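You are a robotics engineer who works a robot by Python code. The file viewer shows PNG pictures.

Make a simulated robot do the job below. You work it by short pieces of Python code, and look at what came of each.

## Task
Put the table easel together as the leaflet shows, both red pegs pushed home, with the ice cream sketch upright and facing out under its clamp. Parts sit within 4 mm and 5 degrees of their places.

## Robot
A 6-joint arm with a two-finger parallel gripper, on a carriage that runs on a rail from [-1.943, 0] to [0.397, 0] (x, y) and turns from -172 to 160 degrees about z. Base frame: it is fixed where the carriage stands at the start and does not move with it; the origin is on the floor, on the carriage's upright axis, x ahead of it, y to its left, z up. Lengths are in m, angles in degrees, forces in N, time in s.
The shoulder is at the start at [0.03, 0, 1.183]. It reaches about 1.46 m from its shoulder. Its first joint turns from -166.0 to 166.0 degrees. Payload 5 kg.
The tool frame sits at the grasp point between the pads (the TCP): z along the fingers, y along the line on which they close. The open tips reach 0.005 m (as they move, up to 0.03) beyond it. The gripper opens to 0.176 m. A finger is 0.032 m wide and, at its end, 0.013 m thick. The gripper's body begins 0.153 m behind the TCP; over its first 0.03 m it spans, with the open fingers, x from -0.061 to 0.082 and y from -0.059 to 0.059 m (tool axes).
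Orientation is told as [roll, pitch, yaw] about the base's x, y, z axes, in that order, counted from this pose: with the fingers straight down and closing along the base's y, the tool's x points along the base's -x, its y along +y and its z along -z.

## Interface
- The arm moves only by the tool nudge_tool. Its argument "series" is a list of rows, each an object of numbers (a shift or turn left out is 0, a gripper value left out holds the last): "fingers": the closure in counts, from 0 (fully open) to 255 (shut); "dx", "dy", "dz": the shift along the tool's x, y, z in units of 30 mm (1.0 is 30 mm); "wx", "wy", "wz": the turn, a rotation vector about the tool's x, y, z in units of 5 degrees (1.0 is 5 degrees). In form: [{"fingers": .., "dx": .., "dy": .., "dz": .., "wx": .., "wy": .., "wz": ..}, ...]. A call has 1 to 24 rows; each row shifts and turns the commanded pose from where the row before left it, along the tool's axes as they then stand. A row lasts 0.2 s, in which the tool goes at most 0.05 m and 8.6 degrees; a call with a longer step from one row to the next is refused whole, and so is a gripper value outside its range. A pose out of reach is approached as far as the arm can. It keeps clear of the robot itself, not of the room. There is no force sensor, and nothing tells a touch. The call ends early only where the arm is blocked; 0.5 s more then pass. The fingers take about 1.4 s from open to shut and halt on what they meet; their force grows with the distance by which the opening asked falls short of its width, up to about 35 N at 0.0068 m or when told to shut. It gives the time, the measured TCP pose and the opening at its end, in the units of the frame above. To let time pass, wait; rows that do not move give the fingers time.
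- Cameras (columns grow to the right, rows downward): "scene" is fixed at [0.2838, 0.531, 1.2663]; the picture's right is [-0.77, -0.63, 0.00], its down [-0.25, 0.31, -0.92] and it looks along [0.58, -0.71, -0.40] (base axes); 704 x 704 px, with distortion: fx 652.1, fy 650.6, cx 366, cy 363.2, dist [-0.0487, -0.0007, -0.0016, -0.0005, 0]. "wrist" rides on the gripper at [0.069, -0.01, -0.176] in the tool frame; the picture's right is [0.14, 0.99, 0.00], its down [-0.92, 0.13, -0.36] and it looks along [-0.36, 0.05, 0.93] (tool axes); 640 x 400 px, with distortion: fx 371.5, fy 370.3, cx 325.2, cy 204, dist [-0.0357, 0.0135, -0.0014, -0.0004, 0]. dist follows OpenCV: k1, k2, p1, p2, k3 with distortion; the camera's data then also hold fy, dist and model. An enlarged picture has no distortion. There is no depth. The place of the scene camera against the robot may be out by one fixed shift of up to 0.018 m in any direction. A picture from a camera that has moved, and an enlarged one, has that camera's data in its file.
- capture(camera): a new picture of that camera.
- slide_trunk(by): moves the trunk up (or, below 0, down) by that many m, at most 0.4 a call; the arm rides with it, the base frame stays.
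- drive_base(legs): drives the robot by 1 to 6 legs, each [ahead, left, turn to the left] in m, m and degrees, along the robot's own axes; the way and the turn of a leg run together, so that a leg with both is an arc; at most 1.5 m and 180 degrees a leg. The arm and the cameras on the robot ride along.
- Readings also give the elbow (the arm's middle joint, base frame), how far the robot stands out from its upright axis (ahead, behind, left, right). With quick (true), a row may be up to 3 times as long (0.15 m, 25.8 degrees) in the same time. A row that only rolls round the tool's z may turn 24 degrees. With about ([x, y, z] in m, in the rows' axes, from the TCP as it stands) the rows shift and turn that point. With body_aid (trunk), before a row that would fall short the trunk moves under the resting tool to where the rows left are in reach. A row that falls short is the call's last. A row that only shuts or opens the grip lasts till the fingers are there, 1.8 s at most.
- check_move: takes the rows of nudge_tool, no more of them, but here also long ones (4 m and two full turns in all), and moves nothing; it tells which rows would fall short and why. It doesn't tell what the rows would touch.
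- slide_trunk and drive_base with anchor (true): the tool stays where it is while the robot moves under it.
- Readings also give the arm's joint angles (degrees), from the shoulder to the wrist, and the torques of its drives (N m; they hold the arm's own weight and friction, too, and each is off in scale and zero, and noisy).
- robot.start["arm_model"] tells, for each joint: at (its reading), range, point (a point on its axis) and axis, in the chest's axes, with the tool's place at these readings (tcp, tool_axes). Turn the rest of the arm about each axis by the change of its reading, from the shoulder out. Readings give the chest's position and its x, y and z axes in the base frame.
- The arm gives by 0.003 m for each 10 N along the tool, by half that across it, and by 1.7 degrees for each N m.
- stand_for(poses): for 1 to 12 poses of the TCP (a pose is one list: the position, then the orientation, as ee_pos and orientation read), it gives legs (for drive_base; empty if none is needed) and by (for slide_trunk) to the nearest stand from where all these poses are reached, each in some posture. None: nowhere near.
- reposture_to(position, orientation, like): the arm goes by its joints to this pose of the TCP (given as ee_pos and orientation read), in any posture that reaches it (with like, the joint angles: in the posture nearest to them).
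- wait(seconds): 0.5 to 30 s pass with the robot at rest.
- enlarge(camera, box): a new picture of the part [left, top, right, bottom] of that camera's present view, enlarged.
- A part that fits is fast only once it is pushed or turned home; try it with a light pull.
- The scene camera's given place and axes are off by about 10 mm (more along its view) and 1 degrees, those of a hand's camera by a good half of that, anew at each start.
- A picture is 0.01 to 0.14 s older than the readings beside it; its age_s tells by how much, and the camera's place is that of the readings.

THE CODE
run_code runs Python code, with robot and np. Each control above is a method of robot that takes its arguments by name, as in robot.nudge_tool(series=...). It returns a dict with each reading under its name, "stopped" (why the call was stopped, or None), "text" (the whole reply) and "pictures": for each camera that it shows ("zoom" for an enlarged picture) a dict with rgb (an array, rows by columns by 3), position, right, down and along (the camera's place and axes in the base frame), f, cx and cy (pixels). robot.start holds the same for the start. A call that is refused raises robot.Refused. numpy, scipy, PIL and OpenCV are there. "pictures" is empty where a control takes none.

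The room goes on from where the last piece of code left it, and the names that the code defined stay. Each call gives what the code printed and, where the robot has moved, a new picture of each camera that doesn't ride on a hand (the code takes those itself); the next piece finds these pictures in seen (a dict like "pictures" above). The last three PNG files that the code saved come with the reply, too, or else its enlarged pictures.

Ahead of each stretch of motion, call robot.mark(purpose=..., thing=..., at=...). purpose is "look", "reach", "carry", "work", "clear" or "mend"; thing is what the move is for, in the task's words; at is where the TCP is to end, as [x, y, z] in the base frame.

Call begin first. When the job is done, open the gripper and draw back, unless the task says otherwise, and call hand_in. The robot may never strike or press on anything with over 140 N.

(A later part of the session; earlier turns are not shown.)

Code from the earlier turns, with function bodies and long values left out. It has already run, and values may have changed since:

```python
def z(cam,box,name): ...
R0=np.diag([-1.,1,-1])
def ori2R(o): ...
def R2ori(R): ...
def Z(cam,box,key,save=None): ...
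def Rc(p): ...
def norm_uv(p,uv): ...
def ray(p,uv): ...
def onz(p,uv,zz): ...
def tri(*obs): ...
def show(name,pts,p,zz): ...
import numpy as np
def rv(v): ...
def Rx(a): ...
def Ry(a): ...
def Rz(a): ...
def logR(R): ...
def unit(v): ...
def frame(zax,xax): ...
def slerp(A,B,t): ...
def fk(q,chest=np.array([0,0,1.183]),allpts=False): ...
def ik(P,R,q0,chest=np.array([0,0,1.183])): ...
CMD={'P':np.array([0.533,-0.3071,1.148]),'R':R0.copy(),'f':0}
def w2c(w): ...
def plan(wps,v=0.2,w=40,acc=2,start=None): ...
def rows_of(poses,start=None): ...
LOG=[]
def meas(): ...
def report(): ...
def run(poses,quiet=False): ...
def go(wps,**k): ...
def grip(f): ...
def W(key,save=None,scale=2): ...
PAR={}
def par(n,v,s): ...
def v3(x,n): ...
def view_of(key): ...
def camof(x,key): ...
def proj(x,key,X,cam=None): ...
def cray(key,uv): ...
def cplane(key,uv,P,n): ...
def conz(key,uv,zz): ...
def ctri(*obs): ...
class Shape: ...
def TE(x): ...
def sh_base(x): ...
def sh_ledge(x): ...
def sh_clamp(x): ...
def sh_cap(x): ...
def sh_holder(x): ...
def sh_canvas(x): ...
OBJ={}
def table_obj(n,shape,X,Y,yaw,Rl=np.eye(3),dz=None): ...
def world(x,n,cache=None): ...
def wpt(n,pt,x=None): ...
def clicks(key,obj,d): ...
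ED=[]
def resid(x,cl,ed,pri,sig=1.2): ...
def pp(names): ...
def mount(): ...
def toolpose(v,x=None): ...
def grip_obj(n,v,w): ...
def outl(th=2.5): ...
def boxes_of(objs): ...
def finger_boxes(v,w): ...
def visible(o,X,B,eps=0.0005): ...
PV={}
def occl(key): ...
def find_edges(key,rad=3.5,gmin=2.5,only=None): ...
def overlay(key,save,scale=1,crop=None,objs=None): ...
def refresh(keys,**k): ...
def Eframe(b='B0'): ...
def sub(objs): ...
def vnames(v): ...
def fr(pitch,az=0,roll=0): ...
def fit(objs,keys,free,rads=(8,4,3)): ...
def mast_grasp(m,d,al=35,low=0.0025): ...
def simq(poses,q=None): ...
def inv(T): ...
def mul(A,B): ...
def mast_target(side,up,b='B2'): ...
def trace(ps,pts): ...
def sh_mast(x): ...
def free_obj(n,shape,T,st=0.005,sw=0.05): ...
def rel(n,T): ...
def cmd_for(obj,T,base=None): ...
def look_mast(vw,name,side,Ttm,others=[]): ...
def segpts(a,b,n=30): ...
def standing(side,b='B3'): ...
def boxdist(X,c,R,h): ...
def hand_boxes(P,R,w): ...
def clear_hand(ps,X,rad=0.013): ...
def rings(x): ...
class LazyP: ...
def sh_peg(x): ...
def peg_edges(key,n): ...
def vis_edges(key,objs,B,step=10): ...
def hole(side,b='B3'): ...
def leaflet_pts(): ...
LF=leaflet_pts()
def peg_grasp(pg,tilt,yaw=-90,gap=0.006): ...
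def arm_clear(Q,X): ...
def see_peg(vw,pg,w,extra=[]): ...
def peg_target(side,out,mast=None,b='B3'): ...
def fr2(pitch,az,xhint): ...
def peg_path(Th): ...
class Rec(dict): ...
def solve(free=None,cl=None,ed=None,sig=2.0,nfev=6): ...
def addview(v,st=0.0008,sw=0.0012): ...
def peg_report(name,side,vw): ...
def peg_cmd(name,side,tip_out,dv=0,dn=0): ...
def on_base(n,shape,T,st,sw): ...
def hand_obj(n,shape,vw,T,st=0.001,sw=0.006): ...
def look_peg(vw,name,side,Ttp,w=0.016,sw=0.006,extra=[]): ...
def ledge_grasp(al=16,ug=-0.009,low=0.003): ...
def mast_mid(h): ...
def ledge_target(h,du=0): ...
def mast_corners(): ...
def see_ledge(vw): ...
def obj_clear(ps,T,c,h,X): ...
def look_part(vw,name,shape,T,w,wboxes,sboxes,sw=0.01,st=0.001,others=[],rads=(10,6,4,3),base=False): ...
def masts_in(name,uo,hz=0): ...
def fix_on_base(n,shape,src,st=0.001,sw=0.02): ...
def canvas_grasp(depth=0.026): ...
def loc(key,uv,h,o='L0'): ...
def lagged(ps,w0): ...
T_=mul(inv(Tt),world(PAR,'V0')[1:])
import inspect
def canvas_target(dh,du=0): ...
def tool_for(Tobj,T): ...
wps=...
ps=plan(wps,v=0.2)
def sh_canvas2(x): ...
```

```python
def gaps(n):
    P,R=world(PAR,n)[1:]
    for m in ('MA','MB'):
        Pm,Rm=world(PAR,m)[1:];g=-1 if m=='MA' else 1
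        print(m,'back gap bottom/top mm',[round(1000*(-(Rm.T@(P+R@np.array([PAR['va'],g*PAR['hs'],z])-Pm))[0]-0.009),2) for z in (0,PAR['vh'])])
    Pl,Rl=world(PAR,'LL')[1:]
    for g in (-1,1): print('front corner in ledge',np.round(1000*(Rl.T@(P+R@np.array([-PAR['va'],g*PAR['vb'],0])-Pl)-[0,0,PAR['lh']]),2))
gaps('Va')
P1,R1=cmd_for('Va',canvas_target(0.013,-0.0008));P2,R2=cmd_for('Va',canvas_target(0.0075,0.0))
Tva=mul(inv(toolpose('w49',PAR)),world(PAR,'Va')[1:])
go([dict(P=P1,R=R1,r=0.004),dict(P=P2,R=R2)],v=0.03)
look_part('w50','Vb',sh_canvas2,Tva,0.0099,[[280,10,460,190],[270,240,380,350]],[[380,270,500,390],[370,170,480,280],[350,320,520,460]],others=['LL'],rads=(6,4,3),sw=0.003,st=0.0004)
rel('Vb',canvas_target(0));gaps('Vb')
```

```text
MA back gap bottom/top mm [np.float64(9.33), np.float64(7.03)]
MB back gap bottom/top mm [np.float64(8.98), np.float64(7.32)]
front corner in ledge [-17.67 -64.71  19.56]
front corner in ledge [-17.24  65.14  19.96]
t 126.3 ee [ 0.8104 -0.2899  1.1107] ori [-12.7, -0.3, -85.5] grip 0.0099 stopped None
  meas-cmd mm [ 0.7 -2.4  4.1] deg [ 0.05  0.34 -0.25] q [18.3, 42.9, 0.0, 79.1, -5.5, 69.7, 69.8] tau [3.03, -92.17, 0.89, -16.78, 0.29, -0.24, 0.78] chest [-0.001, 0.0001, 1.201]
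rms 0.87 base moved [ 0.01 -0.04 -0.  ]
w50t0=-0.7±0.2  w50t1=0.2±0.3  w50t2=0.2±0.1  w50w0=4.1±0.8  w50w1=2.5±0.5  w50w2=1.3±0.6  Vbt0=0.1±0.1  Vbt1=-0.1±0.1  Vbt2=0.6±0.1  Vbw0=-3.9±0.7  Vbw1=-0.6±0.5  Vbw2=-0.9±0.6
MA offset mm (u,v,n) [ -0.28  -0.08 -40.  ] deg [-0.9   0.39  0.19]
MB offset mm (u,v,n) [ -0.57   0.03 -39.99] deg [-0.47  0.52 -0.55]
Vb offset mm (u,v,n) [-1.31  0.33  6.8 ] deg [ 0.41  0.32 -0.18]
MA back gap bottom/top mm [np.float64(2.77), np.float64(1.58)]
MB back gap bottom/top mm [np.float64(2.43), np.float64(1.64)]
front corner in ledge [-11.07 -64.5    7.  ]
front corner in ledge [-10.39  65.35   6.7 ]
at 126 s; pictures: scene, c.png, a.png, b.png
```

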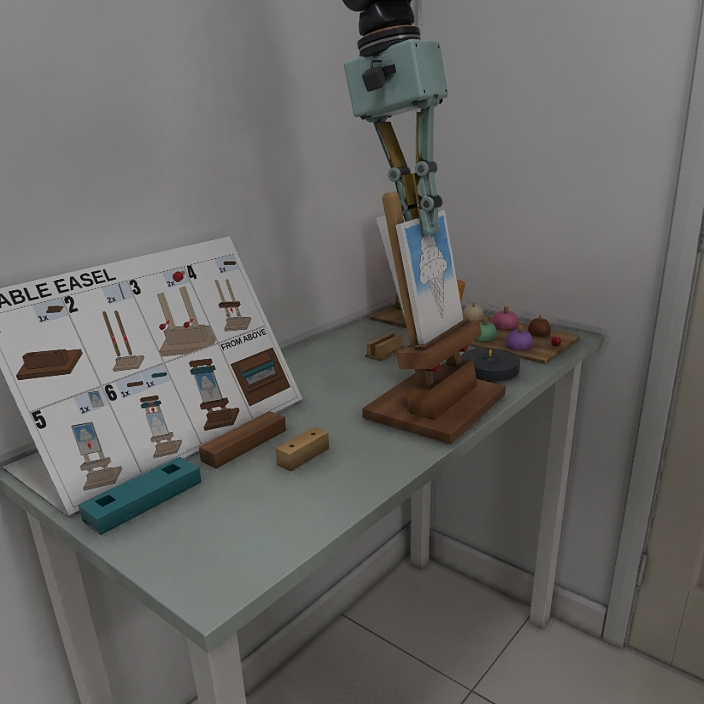

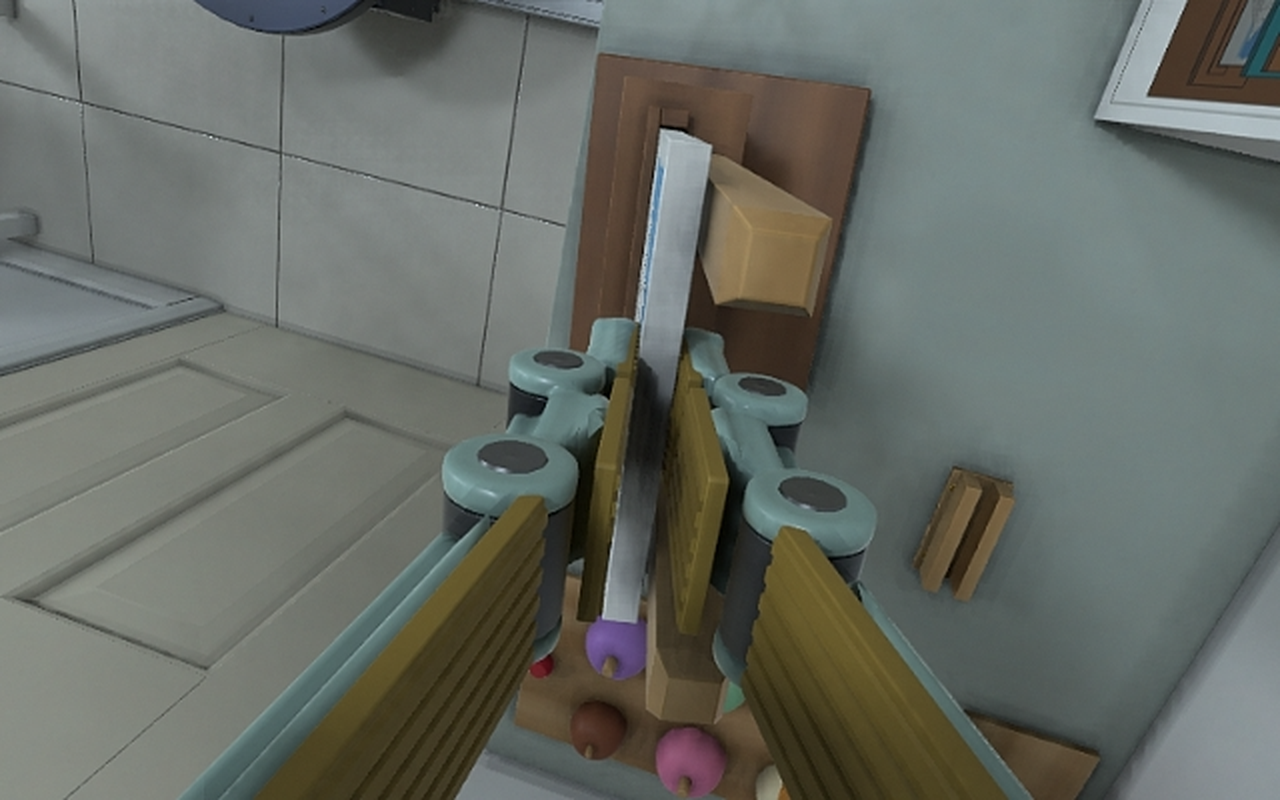

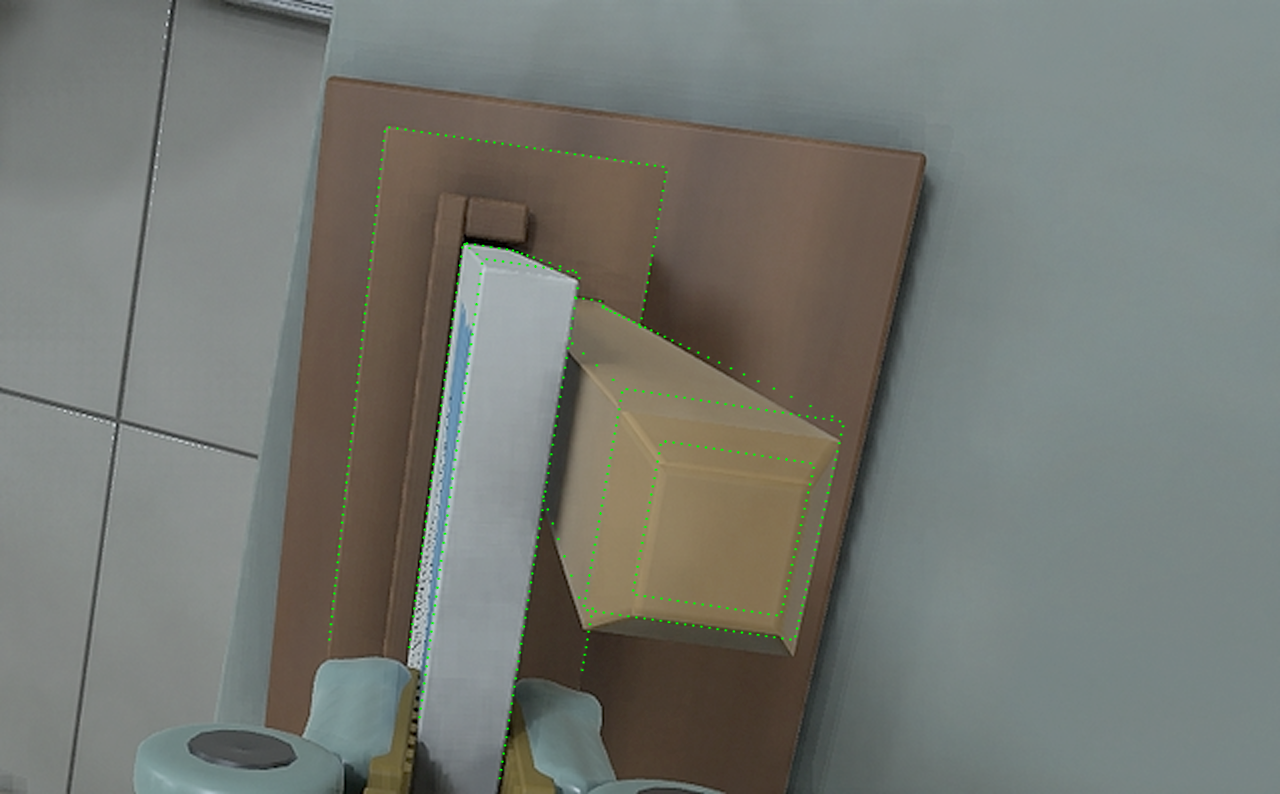

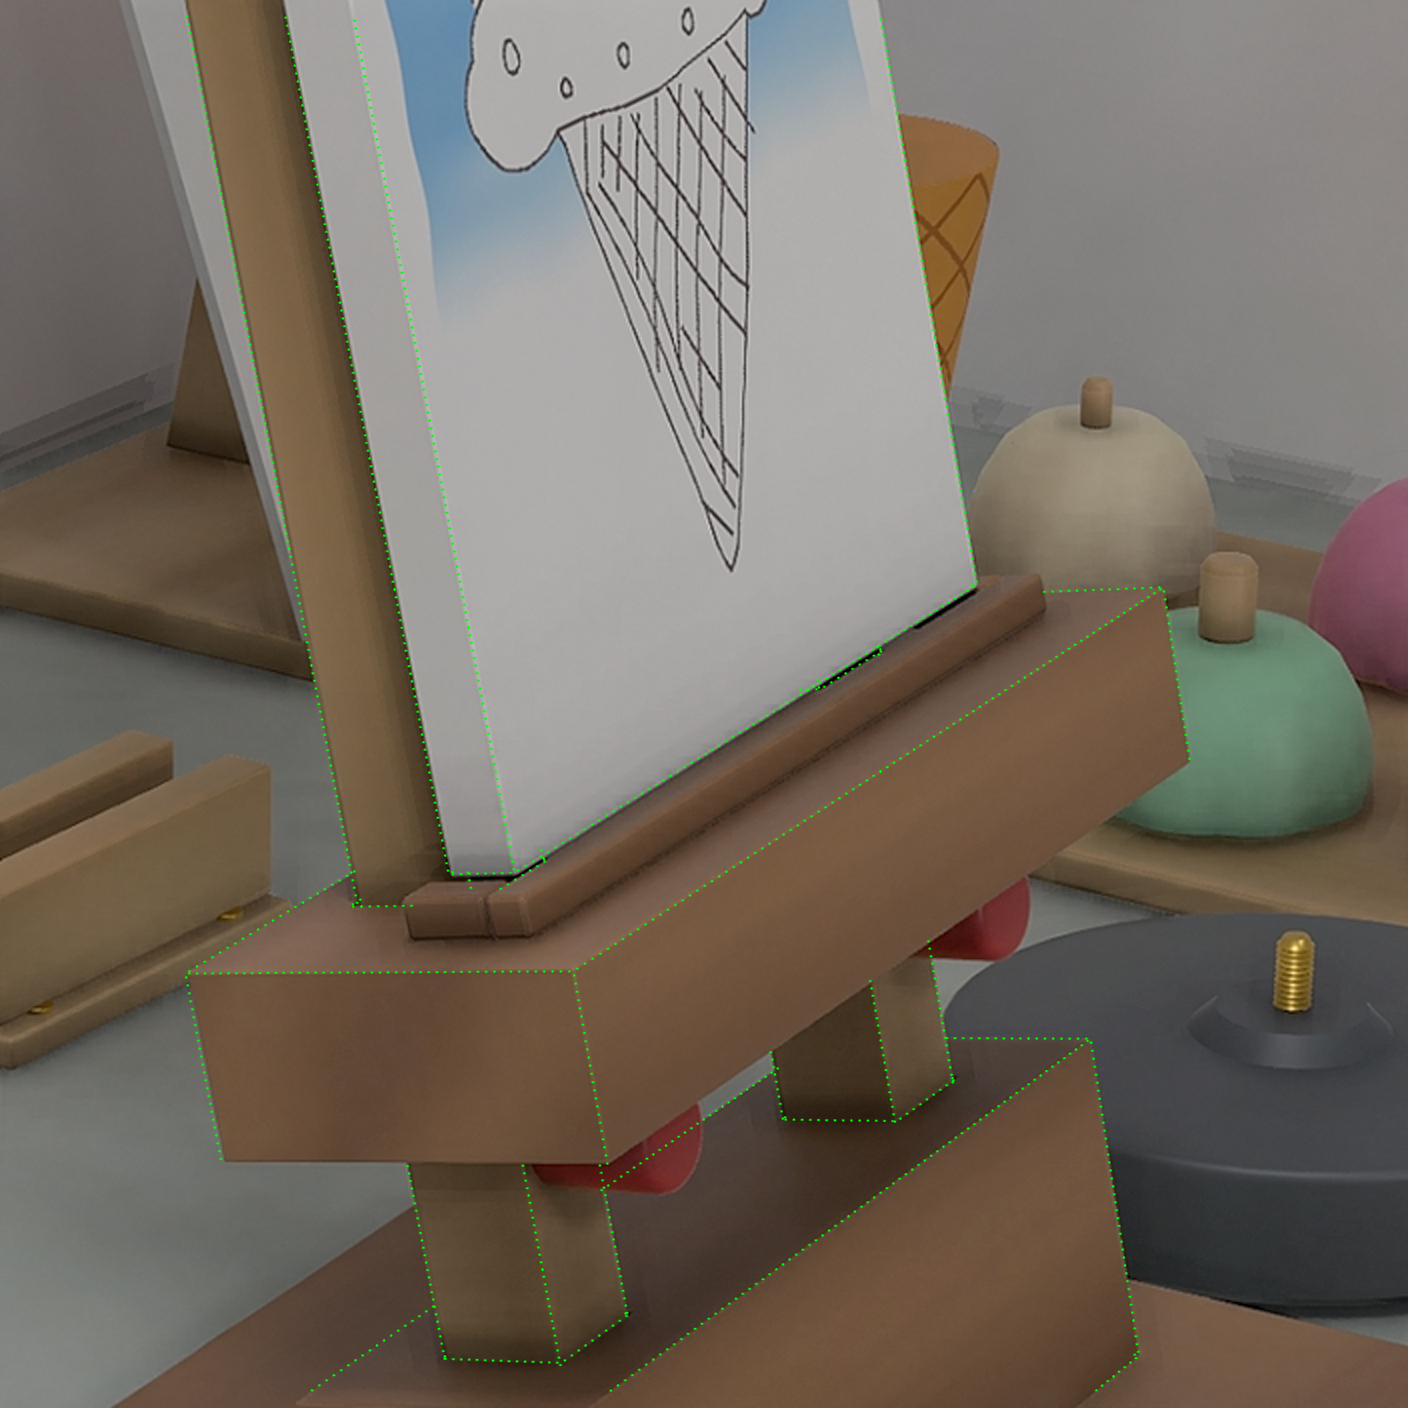

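```python
for k in vnames('w50')+vnames('Vb'): PAR[k]=0.0
ks=['w50_0','w50_1','s50_0','s50_1','s50_2']
fit(['B3','MA','MB','LL','Vb'],ks+['w49_0','w49_1','s49_0','s49_1','s49_2'],vnames('MA')+vnames('MB'),rads=(6,))
Z('wrist',[280,10,460,190],'w50_0');
for k in vnames('w50'): PAR[k]=0.0
PAR['w50t0']=0.001
for rad in (16,12,8,5,3):
    refresh(ks,rad=rad);e=solve(vnames('w50')+vnames('Vb')+vnames('MA')+vnames('MB'),cl=[],ed=[e for e in ED if e[0] in ks])
print(e);pp(vnames('w50')+vnames('Vb'))
rel('MA',mast_target(-1,0,'B3'));rel('MB',mast_target(1,0,'B3'));rel('Vb',canvas_target(0));gaps('Vb')
overlay('w50_0','a.png',2)
```

```text
rms 1.92
MAt0=-0.3±0.2  MAt1=-0.3±0.3  MAt2=-0.0±0.0  MAw0=-18.7±1.3  MAw1=7.3±0.6  MAw2=0.0±2.5  MBt0=-0.4±0.1  MBt1=-0.2±0.2  MBt2=-0.0±0.0  MBw0=-6.8±0.6  MBw1=9.9±0.4  MBw2=-1.3±2.2
0.8820501037808148
w50t0=-0.1±0.2  w50t1=1.3±0.2  w50t2=0.3±0.1  w50w0=1.3±0.8  w50w1=-0.2±0.5  w50w2=2.0±0.6  Vbt0=0.2±0.1  Vbt1=-0.0±0.1  Vbt2=0.1±0.1  Vbw0=-0.2±0.6  Vbw1=-1.0±0.5  Vbw2=0.8±0.5
MA offset mm (u,v,n) [ -0.12  -0.13 -40.  ] deg [-1.57  0.24  3.11]
MB offset mm (u,v,n) [ -0.83   0.56 -40.01] deg [-0.2   0.66 -0.3 ]
Vb offset mm (u,v,n) [-1.35  0.31  6.76] deg [ 0.65  0.43 -0.18]
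MA back gap bottom/top mm [np.float64(2.66), np.float64(0.84)]
MB back gap bottom/top mm [np.float64(2.49), np.float64(1.88)]
front corner in ledge [-11.12 -64.49   6.91]
front corner in ledge [-10.44  65.35   6.71]
at 126 s; pictures: a.png
```

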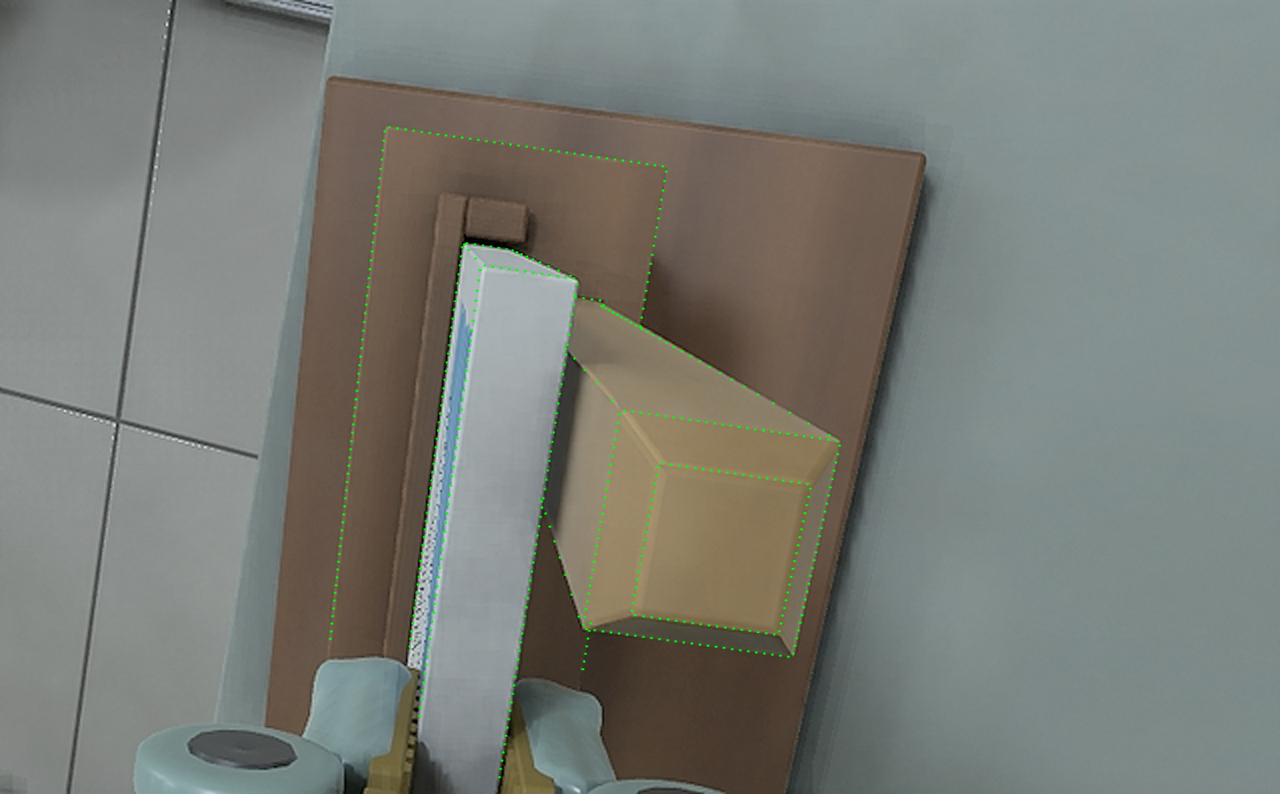

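```python
for k in vnames('MA'): PAR[k]=0.0
rel('MA',mast_target(-1,0,'B3'))
Pl,Rl=world(PAR,'LL')[1:];Pv,Rv=world(PAR,'Vb')[1:]
print('canvas vs ledge deg',np.degrees(logR(Rl.T@Rv)))
Rt_=Rv@rv(np.radians([0.05,-0.25,0.2]))
def tv(dh): return (Pl+Rl@np.array([-0.0040,0,PAR['lh']+dh]),Rt_)
P1,R1=cmd_for('Vb',tv(0.0066));P2,R2=cmd_for('Vb',tv(-0.0002))
print(1000*(P1-CMD['P']),1000*(P2-CMD['P']))
Tvb=mul(inv(toolpose('w50',PAR)),world(PAR,'Vb')[1:])
run([(P1,R1,255),(P1*0.85+P2*0.15,R1,255),(P1*0.55+P2*0.45,R1,255),(P1*0.2+P2*0.8,R1,255),(P2,R2,255)])
W('w51');Z('wrist',[280,10,460,190],'w51_0','a.png');Z('scene',[380,270,500,390],'s51_0','b.png');
```

```text
MA offset mm (u,v,n) [  0.   0. -40.] deg [0. 0. 0.]
canvas vs ledge deg [-0.0901  0.6292 -0.2987]
[ 1.0428 -0.4678 -0.361 ] [-0.3848 -0.5978 -7.0081]
t 127.5 ee [ 0.8108 -0.2893  1.1037] ori [-12.5, 0.1, -85.1] grip 0.0099 stopped None
  meas-cmd mm [ 1.5 -1.2  4.2] deg [ 0.36  0.42 -0.03] q [18.4, 43.2, 0.0, 79.3, -5.2, 69.1, 69.1] tau [3.87, -88.81, 0.15, -15.76, 0.44, -0.23, 0.87] chest [-0.001, 0.0001, 1.201]
at 128 s; pictures: scene, a.png, b.png
```

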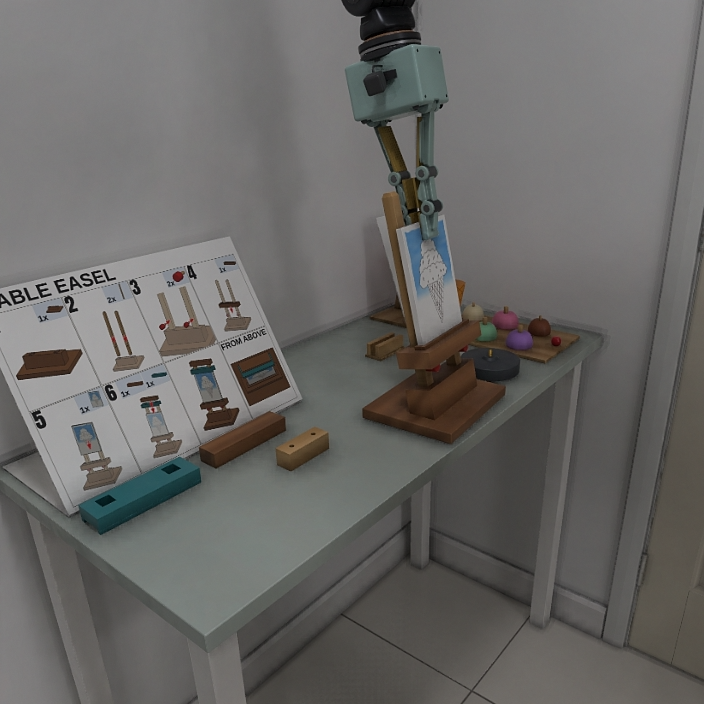

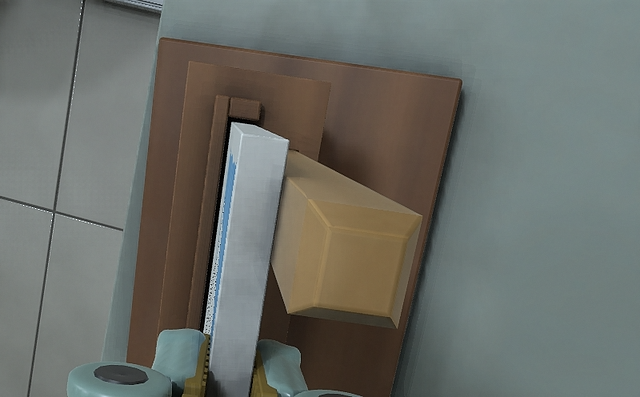

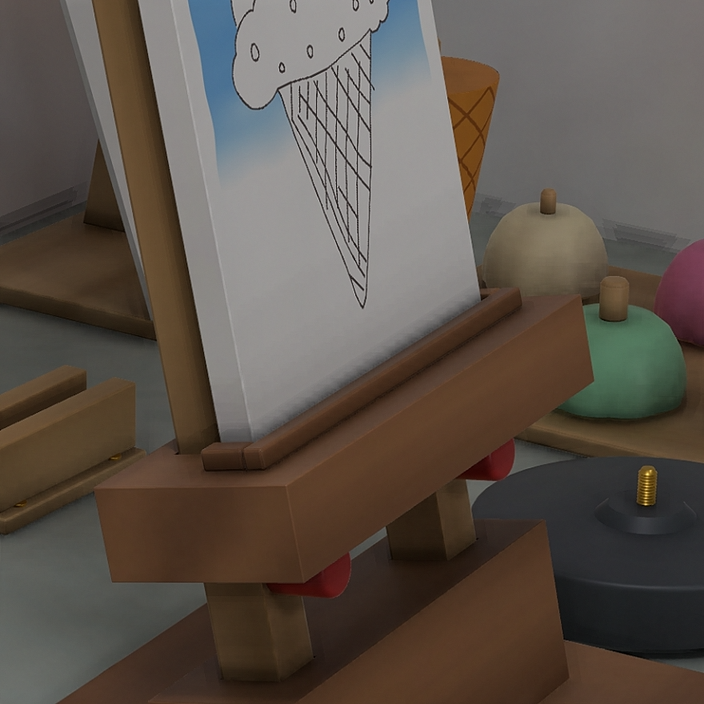

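```python
def look2(vw,name,shape,T,w,wboxes,sboxes,sw=0.01,st=0.001,others=[],rads=(14,10,6,4,3),free=[],show=True):
    sv='s'+vw[1:];W(vw,'c.png' if show else None);addview(vw);hand_obj(name,shape,vw,T,st=st,sw=sw);ks=[]
    for i,b in enumerate(wboxes): Z('wrist',b,f'{vw}_{i}');ks.append(f'{vw}_{i}')
    for i,b in enumerate(sboxes): Z('scene',b,f'{sv}_{i}');ks.append(f'{sv}_{i}')
    ob=['B3','MA','MB',name]
    for k in ks: PV[k]=(ob+[o for o in others],[],(vw,w))
    old=[PAR[k] for k in ('B3x','B3y','B3a')]
    for rad in rads:
        refresh(ks,rad=rad);e=solve(vnames(vw)+vnames(name)+['B3x','B3y','B3a']+[q for o in free for q in vnames(o)],cl=[],ed=[e for e in ED if e[0] in ks])
    print('rms',round(e,2),'base moved',np.round(1000*(np.array([PAR[k] for k in ('B3x','B3y','B3a')])-old),2));pp(vnames(vw)+vnames(name))
    rel('MA',mast_target(-1,0,'B3'));rel('MB',mast_target(1,0,'B3'))
    if show: overlay(vw+'_0','a.png',2);overlay(sv+'_0','b.png',2)
    return ks
ks=look2('w51','Vc',sh_canvas2,Tvb,0.0099,[[280,10,460,190],[270,240,380,350]],[[380,270,500,390],[370,170,480,280],[350,320,520,460]],others=['LL'],sw=0.003,st=0.0004,free=['MB','LL'],show=False)
gaps('Vc');rel('LL',ledge_target(0.0375))
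Z('scene',[70,420,220,570],'s51_c','a.png');Z('scene',[190,390,300,500],'s51_k','b.png');Z('scene',[120,320,310,480],'s51_l','c.png')
for n,v in (('La','w42'),('Lb','w43'),('Lc','w44')):
    try: print(n,mul(inv(toolpose(v,PAR)),world(PAR,n)[1:]))
    except Exception as e: print(e)
for l in LOG[-22:]: print(l[0],np.round(l[1],4),round(l[3],1),l[4]['grip_width'],l[4]['orientation'],l[4]['chest position'][2],l[4]['joint angles'])
```

```text
rms 0.83 base moved [0.03 0.41 2.63]
w51t0=-0.9±0.1  w51t1=0.8±0.2  w51t2=1.5±0.1  w51w0=-3.5±0.8  w51w1=1.7±0.5  w51w2=5.7±0.6  Vct0=0.1±0.1  Vct1=-0.1±0.1  Vct2=0.4±0.1  Vcw0=-3.5±0.7  Vcw1=-0.1±0.5  Vcw2=1.6±0.6
MA offset mm (u,v,n) [ -0.   0. -40.] deg [0. 0. 0.]
MB offset mm (u,v,n) [ -0.9    0.34 -40.01] deg [-0.32  0.6  -1.12]
MA back gap bottom/top mm [np.float64(-0.21), np.float64(-1.7)]
MB back gap bottom/top mm [np.float64(0.26), np.float64(0.67)]
front corner in ledge [ -8.44 -64.87   2.61]
front corner in ledge [-8.84 64.98  2.19]
LL offset mm (u,v,n) [0.62 0.26 0.26] deg [-0.01  0.1  -0.02]
La (array([-0.0821,  0.0002, -0.218 ]), array([[-0.9527,  0.0093, -0.3038],
       [ 0.0086,  1.    ,  0.0036],
       [ 0.3038,  0.0008, -0.9527]]))
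Lb (array([-0.0657, -0.0007, -0.1807]), array([[-0.9569,  0.0077, -0.2903],
       [ 0.0083,  1.    , -0.0008],
       [ 0.2903, -0.0032, -0.9569]]))
Lc (array([-0.0139, -0.001 , -0.0035]), array([[-0.9614,  0.0014, -0.2751],
       [ 0.0011,  1.    ,  0.0015],
       [ 0.2751,  0.0012, -0.9614]]))
77.8 [ 0.9426 -0.1722  0.8932] 214.4 0.0274 [-0.2, 0.3, -89.9] 1.1623 [10.9, 53.7, 0.0, 78.5, 0.4, 48.1, 78.8]
79.1 [ 0.9439 -0.1691  0.8572] 214.4 0.0274 [-0.1, -5.9, -90.1] 1.1622 [8.4, 55.6, 0.0, 79.7, -8.6, 44.4, 87.7]
79.9 [ 0.9439 -0.1691  0.8572] 255 0.0157 [-0.1, -5.9, -90.1] 1.1622 [8.4, 55.6, 0.0, 79.7, -8.6, 44.3, 87.7]
85.2 [ 0.6984 -0.2462  0.9077] 255 0.0157 [77.3, -1.2, -91.0] 1.1623 [35.1, 62.8, 0.0, 145.0, 146.5, 100.5, -106.6]
86.3 [ 0.7079 -0.2453  0.9065] 255 0.0157 [77.9, -1.2, -90.8] 1.1622 [34.3, 62.9, 0.0, 144.0, 147.0, 100.7, -105.8]
87.7 [ 0.7184 -0.2446  0.9032] 255 0.0157 [77.8, -1.2, -90.8] 1.1622 [33.4, 62.8, 0.0, 142.9, 148.1, 99.8, -104.8]
89.2 [ 0.7326 -0.2434  0.9   ] 255 0.0157 [77.9, -1.2, -90.8] 1.1622 [32.3, 62.8, 0.0, 141.6, 149.2, 99.0, -103.7]
90.0 [ 0.7316 -0.2435  0.9002] 220.2 0.0235 [77.8, -1.2, -90.9] 1.1622 [32.3, 62.8, 0.0, 141.6, 149.3, 99.0, -103.7]
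95.3 [0.8415 0.1564 0.9538] 0 0.1747 [0.0, -16.0, 2.8] 1.1622 [-11.8, 38.4, 0.0, 108.0, -8.1, 18.1, 16.3]
98.5 [0.8414 0.1558 0.8128] 0 0.1747 [0.1, -16.1, 2.8] 1.0652 [-11.7, 41.5, 0.0, 109.0, -10.1, 13.9, 18.4]
99.6 [0.8414 0.1558 0.8128] 255 0.1699 [0.1, -16.1, 2.8] 1.0652 [-11.7, 41.5, 0.0, 109.0, -9.7, 13.9, 18.0]
104.4 [ 0.8181 -0.2877  1.1788] 255 0.1699 [0.2, -3.2, 4.8] 1.0652 [20.7, 29.9, 0.0, 77.2, 1.6, 70.2, -25.9]
106.5 [ 0.8025 -0.2882  1.1201] 255 0.1699 [0.0, -3.7, 4.8] 1.0652 [21.2, 29.6, 0.0, 85.1, 1.9, 62.0, -26.8]
109.5 [ 0.7631 -0.2914  0.9381] 255 0.1699 [-0.1, -4.3, 4.3] 1.0652 [22.6, 34.6, 0.0, 100.8, 3.0, 40.8, -29.1]
110.7 [ 0.7586 -0.2915  0.917 ] 255 0.1699 [-0.2, -4.0, 4.3] 1.0653 [22.5, 35.5, 0.0, 102.0, 2.6, 38.8, -28.7]
111.4 [ 0.7586 -0.2915  0.917 ] 0 0.1759 [-0.1, -3.9, 4.3] 1.0652 [22.6, 35.6, 0.0, 102.0, 2.7, 38.8, -28.9]
117.9 [ 0.9917 -0.4336  1.0337] 202.8 0.0357 [-0.3, 0.0, -90.0] 1.201 [24.3, 61.9, 0.0, 45.4, -0.1, 72.8, 65.8]
119.9 [ 0.9915 -0.4338  0.9838] 217.3 0.0268 [-0.4, 0.1, -90.0] 1.201 [24.3, 63.9, 0.0, 47.1, -0.1, 69.3, 65.7]
120.7 [ 0.9915 -0.4338  0.9838] 255 0.0099 [-0.4, 0.1, -90.0] 1.201 [24.3, 63.9, 0.0, 47.2, -0.1, 69.2, 65.7]
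125.0 [ 0.8066 -0.2892  1.1198] 255 0.0099 [-12.9, -0.1, -85.4] 1.201 [18.5, 42.4, 0.0, 78.3, -5.3, 71.4, 69.3]
126.3 [ 0.8097 -0.2875  1.1066] 255 0.0099 [-12.7, -0.3, -85.5] 1.201 [18.3, 42.9, 0.0, 79.1, -5.5, 69.7, 69.8]
127.5 [ 0.8093 -0.2881  1.0995] 255 0.0099 [-12.5, 0.1, -85.1] 1.201 [18.4, 43.2, 0.0, 79.3, -5.2, 69.1, 69.1]
at 128 s; pictures: a.png, b.png, c.png
```

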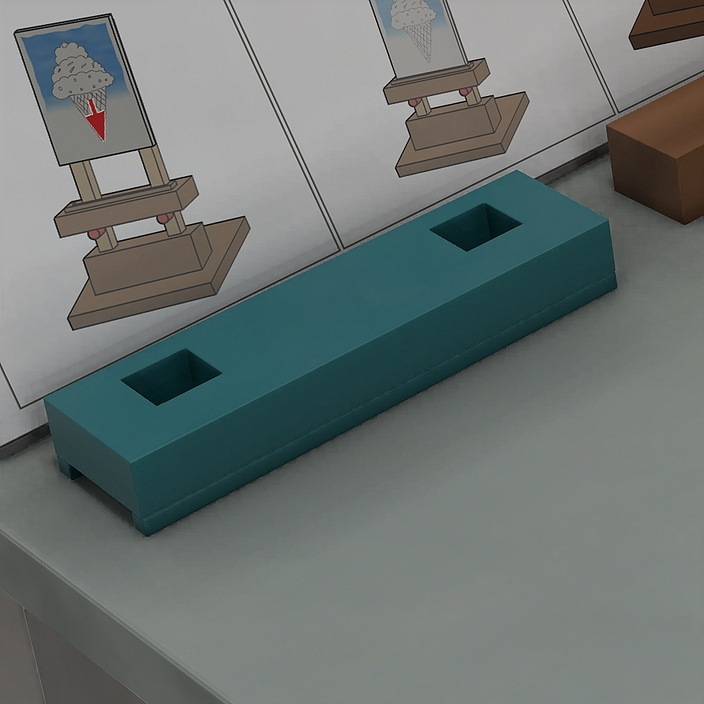

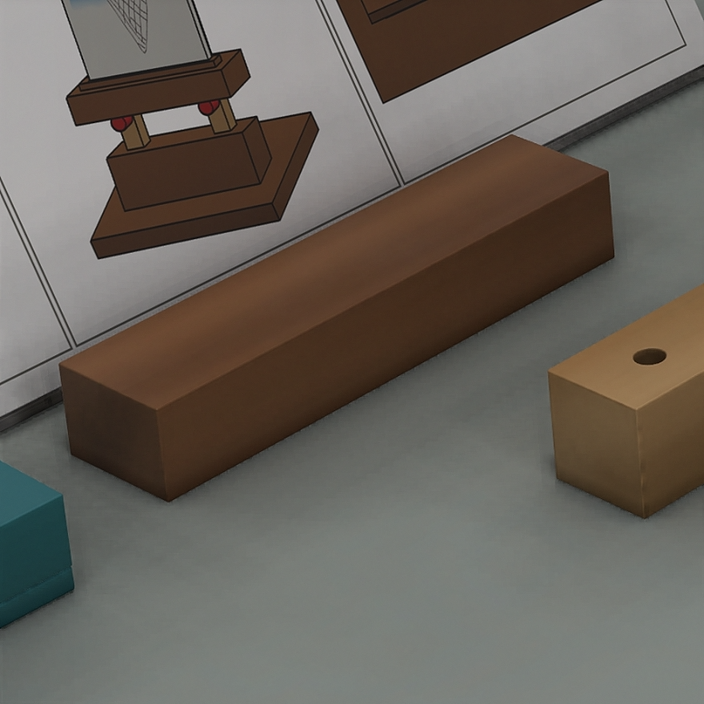

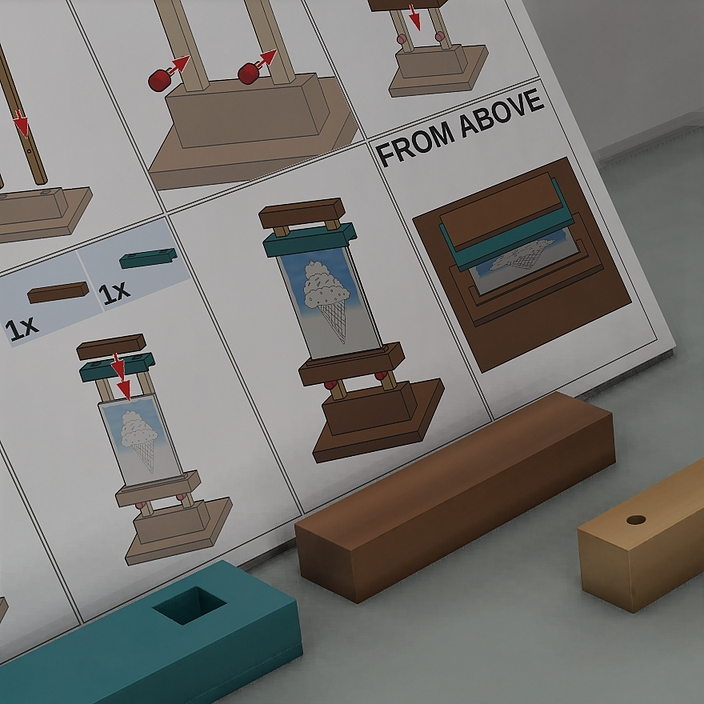

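```python
for k in vnames('w51')+vnames('Vc'): PAR[k]=0.0
OBJ['Vc']=(sh_canvas,OBJ['Vc'][1])
for rad in (10,6,4,3):
    refresh(ks,rad=rad);e=solve(vnames('w51')+vnames('Vc')+vnames('MB')+vnames('LL'),cl=[],ed=[e for e in ED if e[0] in ks])
print(e);pp(vnames('w51')+vnames('Vc'));gaps('Vc');rel('LL',ledge_target(0.0375))
overlay('s51_1','a.png',2);overlay('w51_0','b.png',2)
```

```text
0.8494968110339217
w51t0=-0.4±0.1  w51t1=0.6±0.2  w51t2=1.3±0.1  w51w0=-2.8±0.8  w51w1=0.7±0.6  w51w2=3.7±0.6  Vct0=0.0±0.1  Vct1=0.0±0.1  Vct2=0.2±0.1  Vcw0=-0.7±0.9  Vcw1=-0.0±0.8  Vcw2=0.5±0.6
MA back gap bottom/top mm [np.float64(-0.22), np.float64(-2.06)]
MB back gap bottom/top mm [np.float64(0.36), np.float64(0.52)]
front corner in ledge [ -8.42 -64.8    2.07]
front corner in ledge [-8.85 65.05  2.09]
LL offset mm (u,v,n) [0.59 0.28 0.27] deg [-0.02  0.07 -0.01]
at 128 s; pictures: a.png, b.png
```

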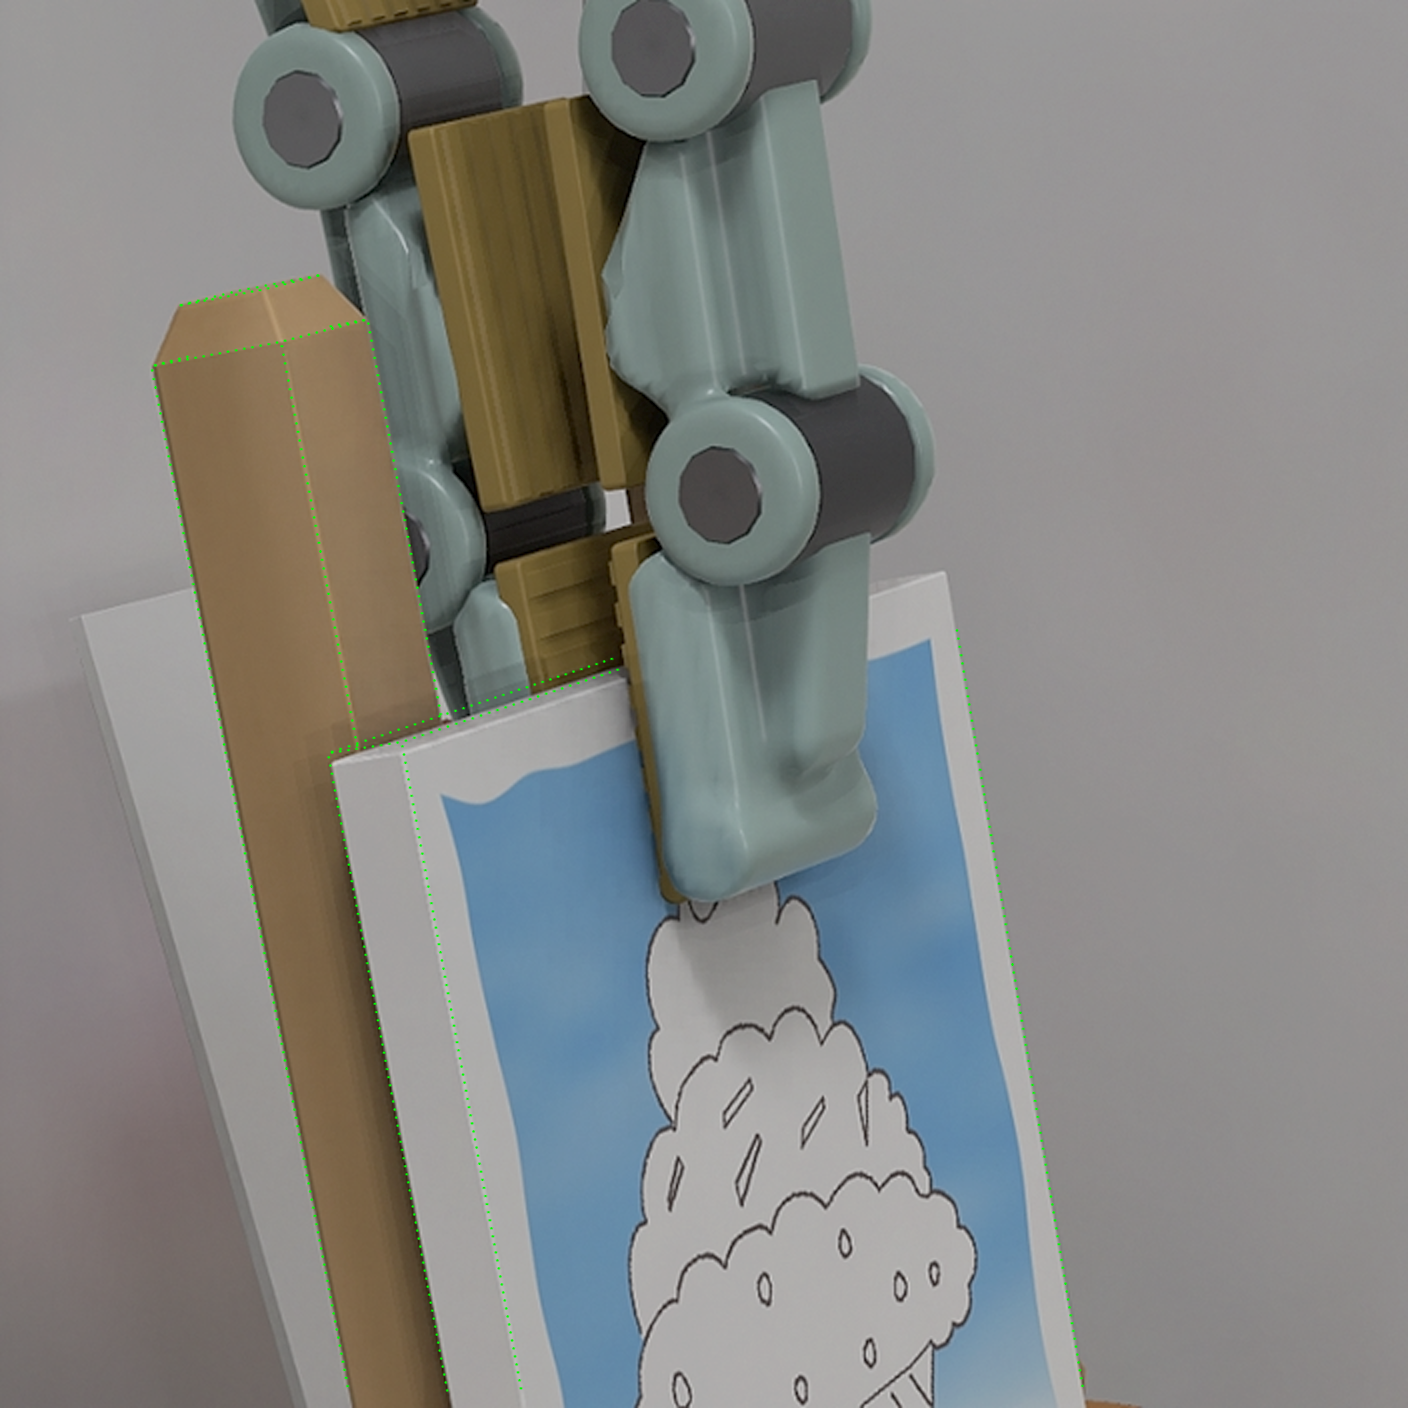

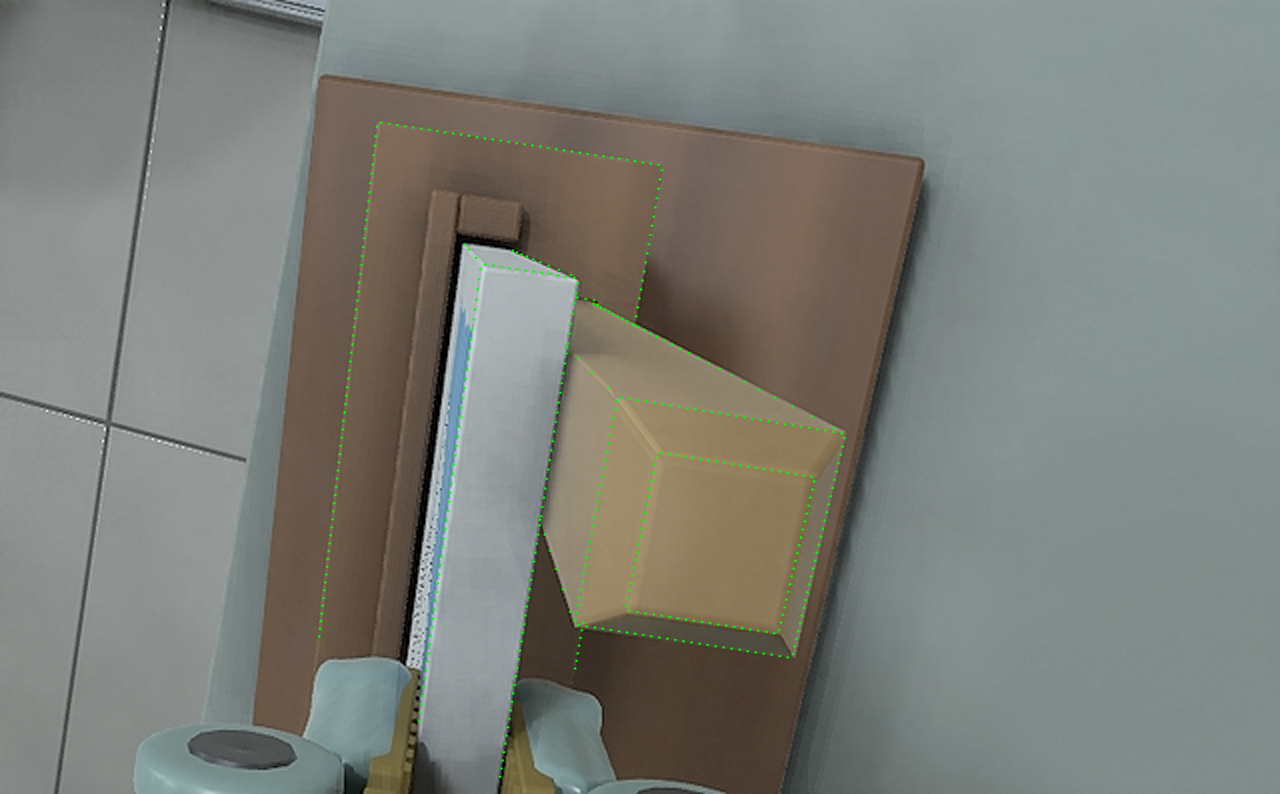

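```python
nn=world(PAR,'MB')[2][:,2].copy();uu=Eframe('B3')[1][:,0].copy()
Pc0,Rc0=world(PAR,'C0')[1:];print(Pc0,np.degrees(logR(Rc0)))
Rg=Rc0@R0
Pdown=CMD['P']-nn*0.0008
f_rel=w2c(0.028)
Phov=np.array([Pc0[0]-0.001,Pc0[1]+0.0015,0.862])
wps=[dict(P=Pdown+nn*0.055,r=0.018,v=0.12),dict(P=[0.905,-0.275,1.155],R=slerp(CMD['R'],Rg,0.1),r=0.04),dict(P=[0.925,-0.15,1.13],R=slerp(CMD['R'],Rg,0.45),f=w2c(0.06),r=0.06),dict(P=[Phov[0]-0.005,Phov[1]-0.01,0.96],R=Rg,f=w2c(0.164),r=0.08),dict(P=Phov,R=Rg,v=0.15)]
ps=plan(wps,v=0.23,start=(Pdown,CMD['R'],f_rel))
Q=simq(ps)
for k,v in zip(vnames('MA'),[-0.0003,0,0,-0.005,0.011,0]): PAR[k]=v
XC=mast_corners()
Cv=np.concatenate([segpts(wpt('Vc','b'+a+'-+'),wpt('Vc','b'+a+'++'),60) for a in '-+'])
print(np.round(clear_hand(ps,XC,0),3));print(np.round(clear_hand(ps,Cv,0),3));print(np.round(clear_hand(ps,LF,0),3));arm_clear(Q,XC)
print(np.round([p[0] for p in ps],3))
Pgr=np.array([Phov[0],Phov[1],0.819]);clear_hand([(Pgr,Rg,w2c(0.164))],LF,0)
```

```text
[0.9295 0.1654 0.7987] [ 0.      0.     -1.1896]
20 rows; end q [-11.  57.   0.  82.   0.  41.  12.] min [-11.  42.   0.  64.  -5.  41.  11.] max [18. 57.  0. 82.  0. 79. 69.] max step [2. 3. 0. 7. 1. 4. 6.]
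hand clearance 0.02 at row 0
[0.02  0.02  0.02  0.022 0.029 0.029 0.032 0.049 0.075 0.103 0.131 0.162 0.194 0.225 0.254 0.278 0.293 0.299 0.303 0.306]
hand clearance 0.008 at row 1
[0.008 0.008 0.015 0.031 0.057 0.064 0.068 0.078 0.091 0.112 0.139 0.168 0.196 0.226 0.255 0.28  0.299 0.311 0.32  0.324]
hand clearance 0.046 at row 19
[0.263 0.267 0.271 0.24  0.202 0.176 0.158 0.147 0.135 0.123 0.113 0.107 0.102 0.098 0.095 0.088 0.076 0.061 0.051 0.046]
forearm clearance 0.206 at row 0
[[ 0.811 -0.288  1.107]
 [ 0.814 -0.288  1.122]
 [ 0.822 -0.287  1.146]
 [ 0.863 -0.281  1.154]
 [ 0.901 -0.262  1.152]
 [ 0.912 -0.231  1.146]
 [ 0.917 -0.197  1.139]
 [ 0.922 -0.16   1.129]
 [ 0.924 -0.119  1.112]
 [ 0.925 -0.079  1.091]
 [ 0.924 -0.039  1.068]
 [ 0.924  0.001  1.046]
 [ 0.924  0.041  1.024]
 [ 0.924  0.081  1.002]
 [ 0.924  0.118  0.979]
 [ 0.924  0.145  0.951]
 [ 0.926  0.16   0.921]
 [ 0.927  0.164  0.892]
 [ 0.928  0.166  0.872]
 [ 0.929  0.167  0.862]]
hand clearance 0.027 at row 0
at 128 s; pictures: none, as the robot has not moved
```

```python
robot.mark(purpose='clear',thing='ice cream sketch',at=[float(v) for v in Pdown])
run([(Pdown,CMD['R'],255),(Pdown,CMD['R'],f_rel)])
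W('w52','c.png');Z('scene',[370,170,480,280],'s52_1','a.png');Z('scene',[380,270,500,390],'s52_0','b.png');
```

```text
t 128.4 ee [ 0.8095 -0.2895  1.1015] ori [-12.2, -0.4, -85.1] grip 0.0284 stopped None
  meas-cmd mm [ 0.4 -1.4  2.7] deg [-0.12  0.08 -0.03] q [18.3, 43.0, 0.0, 80.0, -5.5, 68.2, 69.4] tau [3.2, -91.51, -0.91, -14.84, 0.32, -0.35, 0.85] chest [-0.0011, 0.0002, 1.201]
at 128 s; pictures: scene, c.png, a.png, b.png
```

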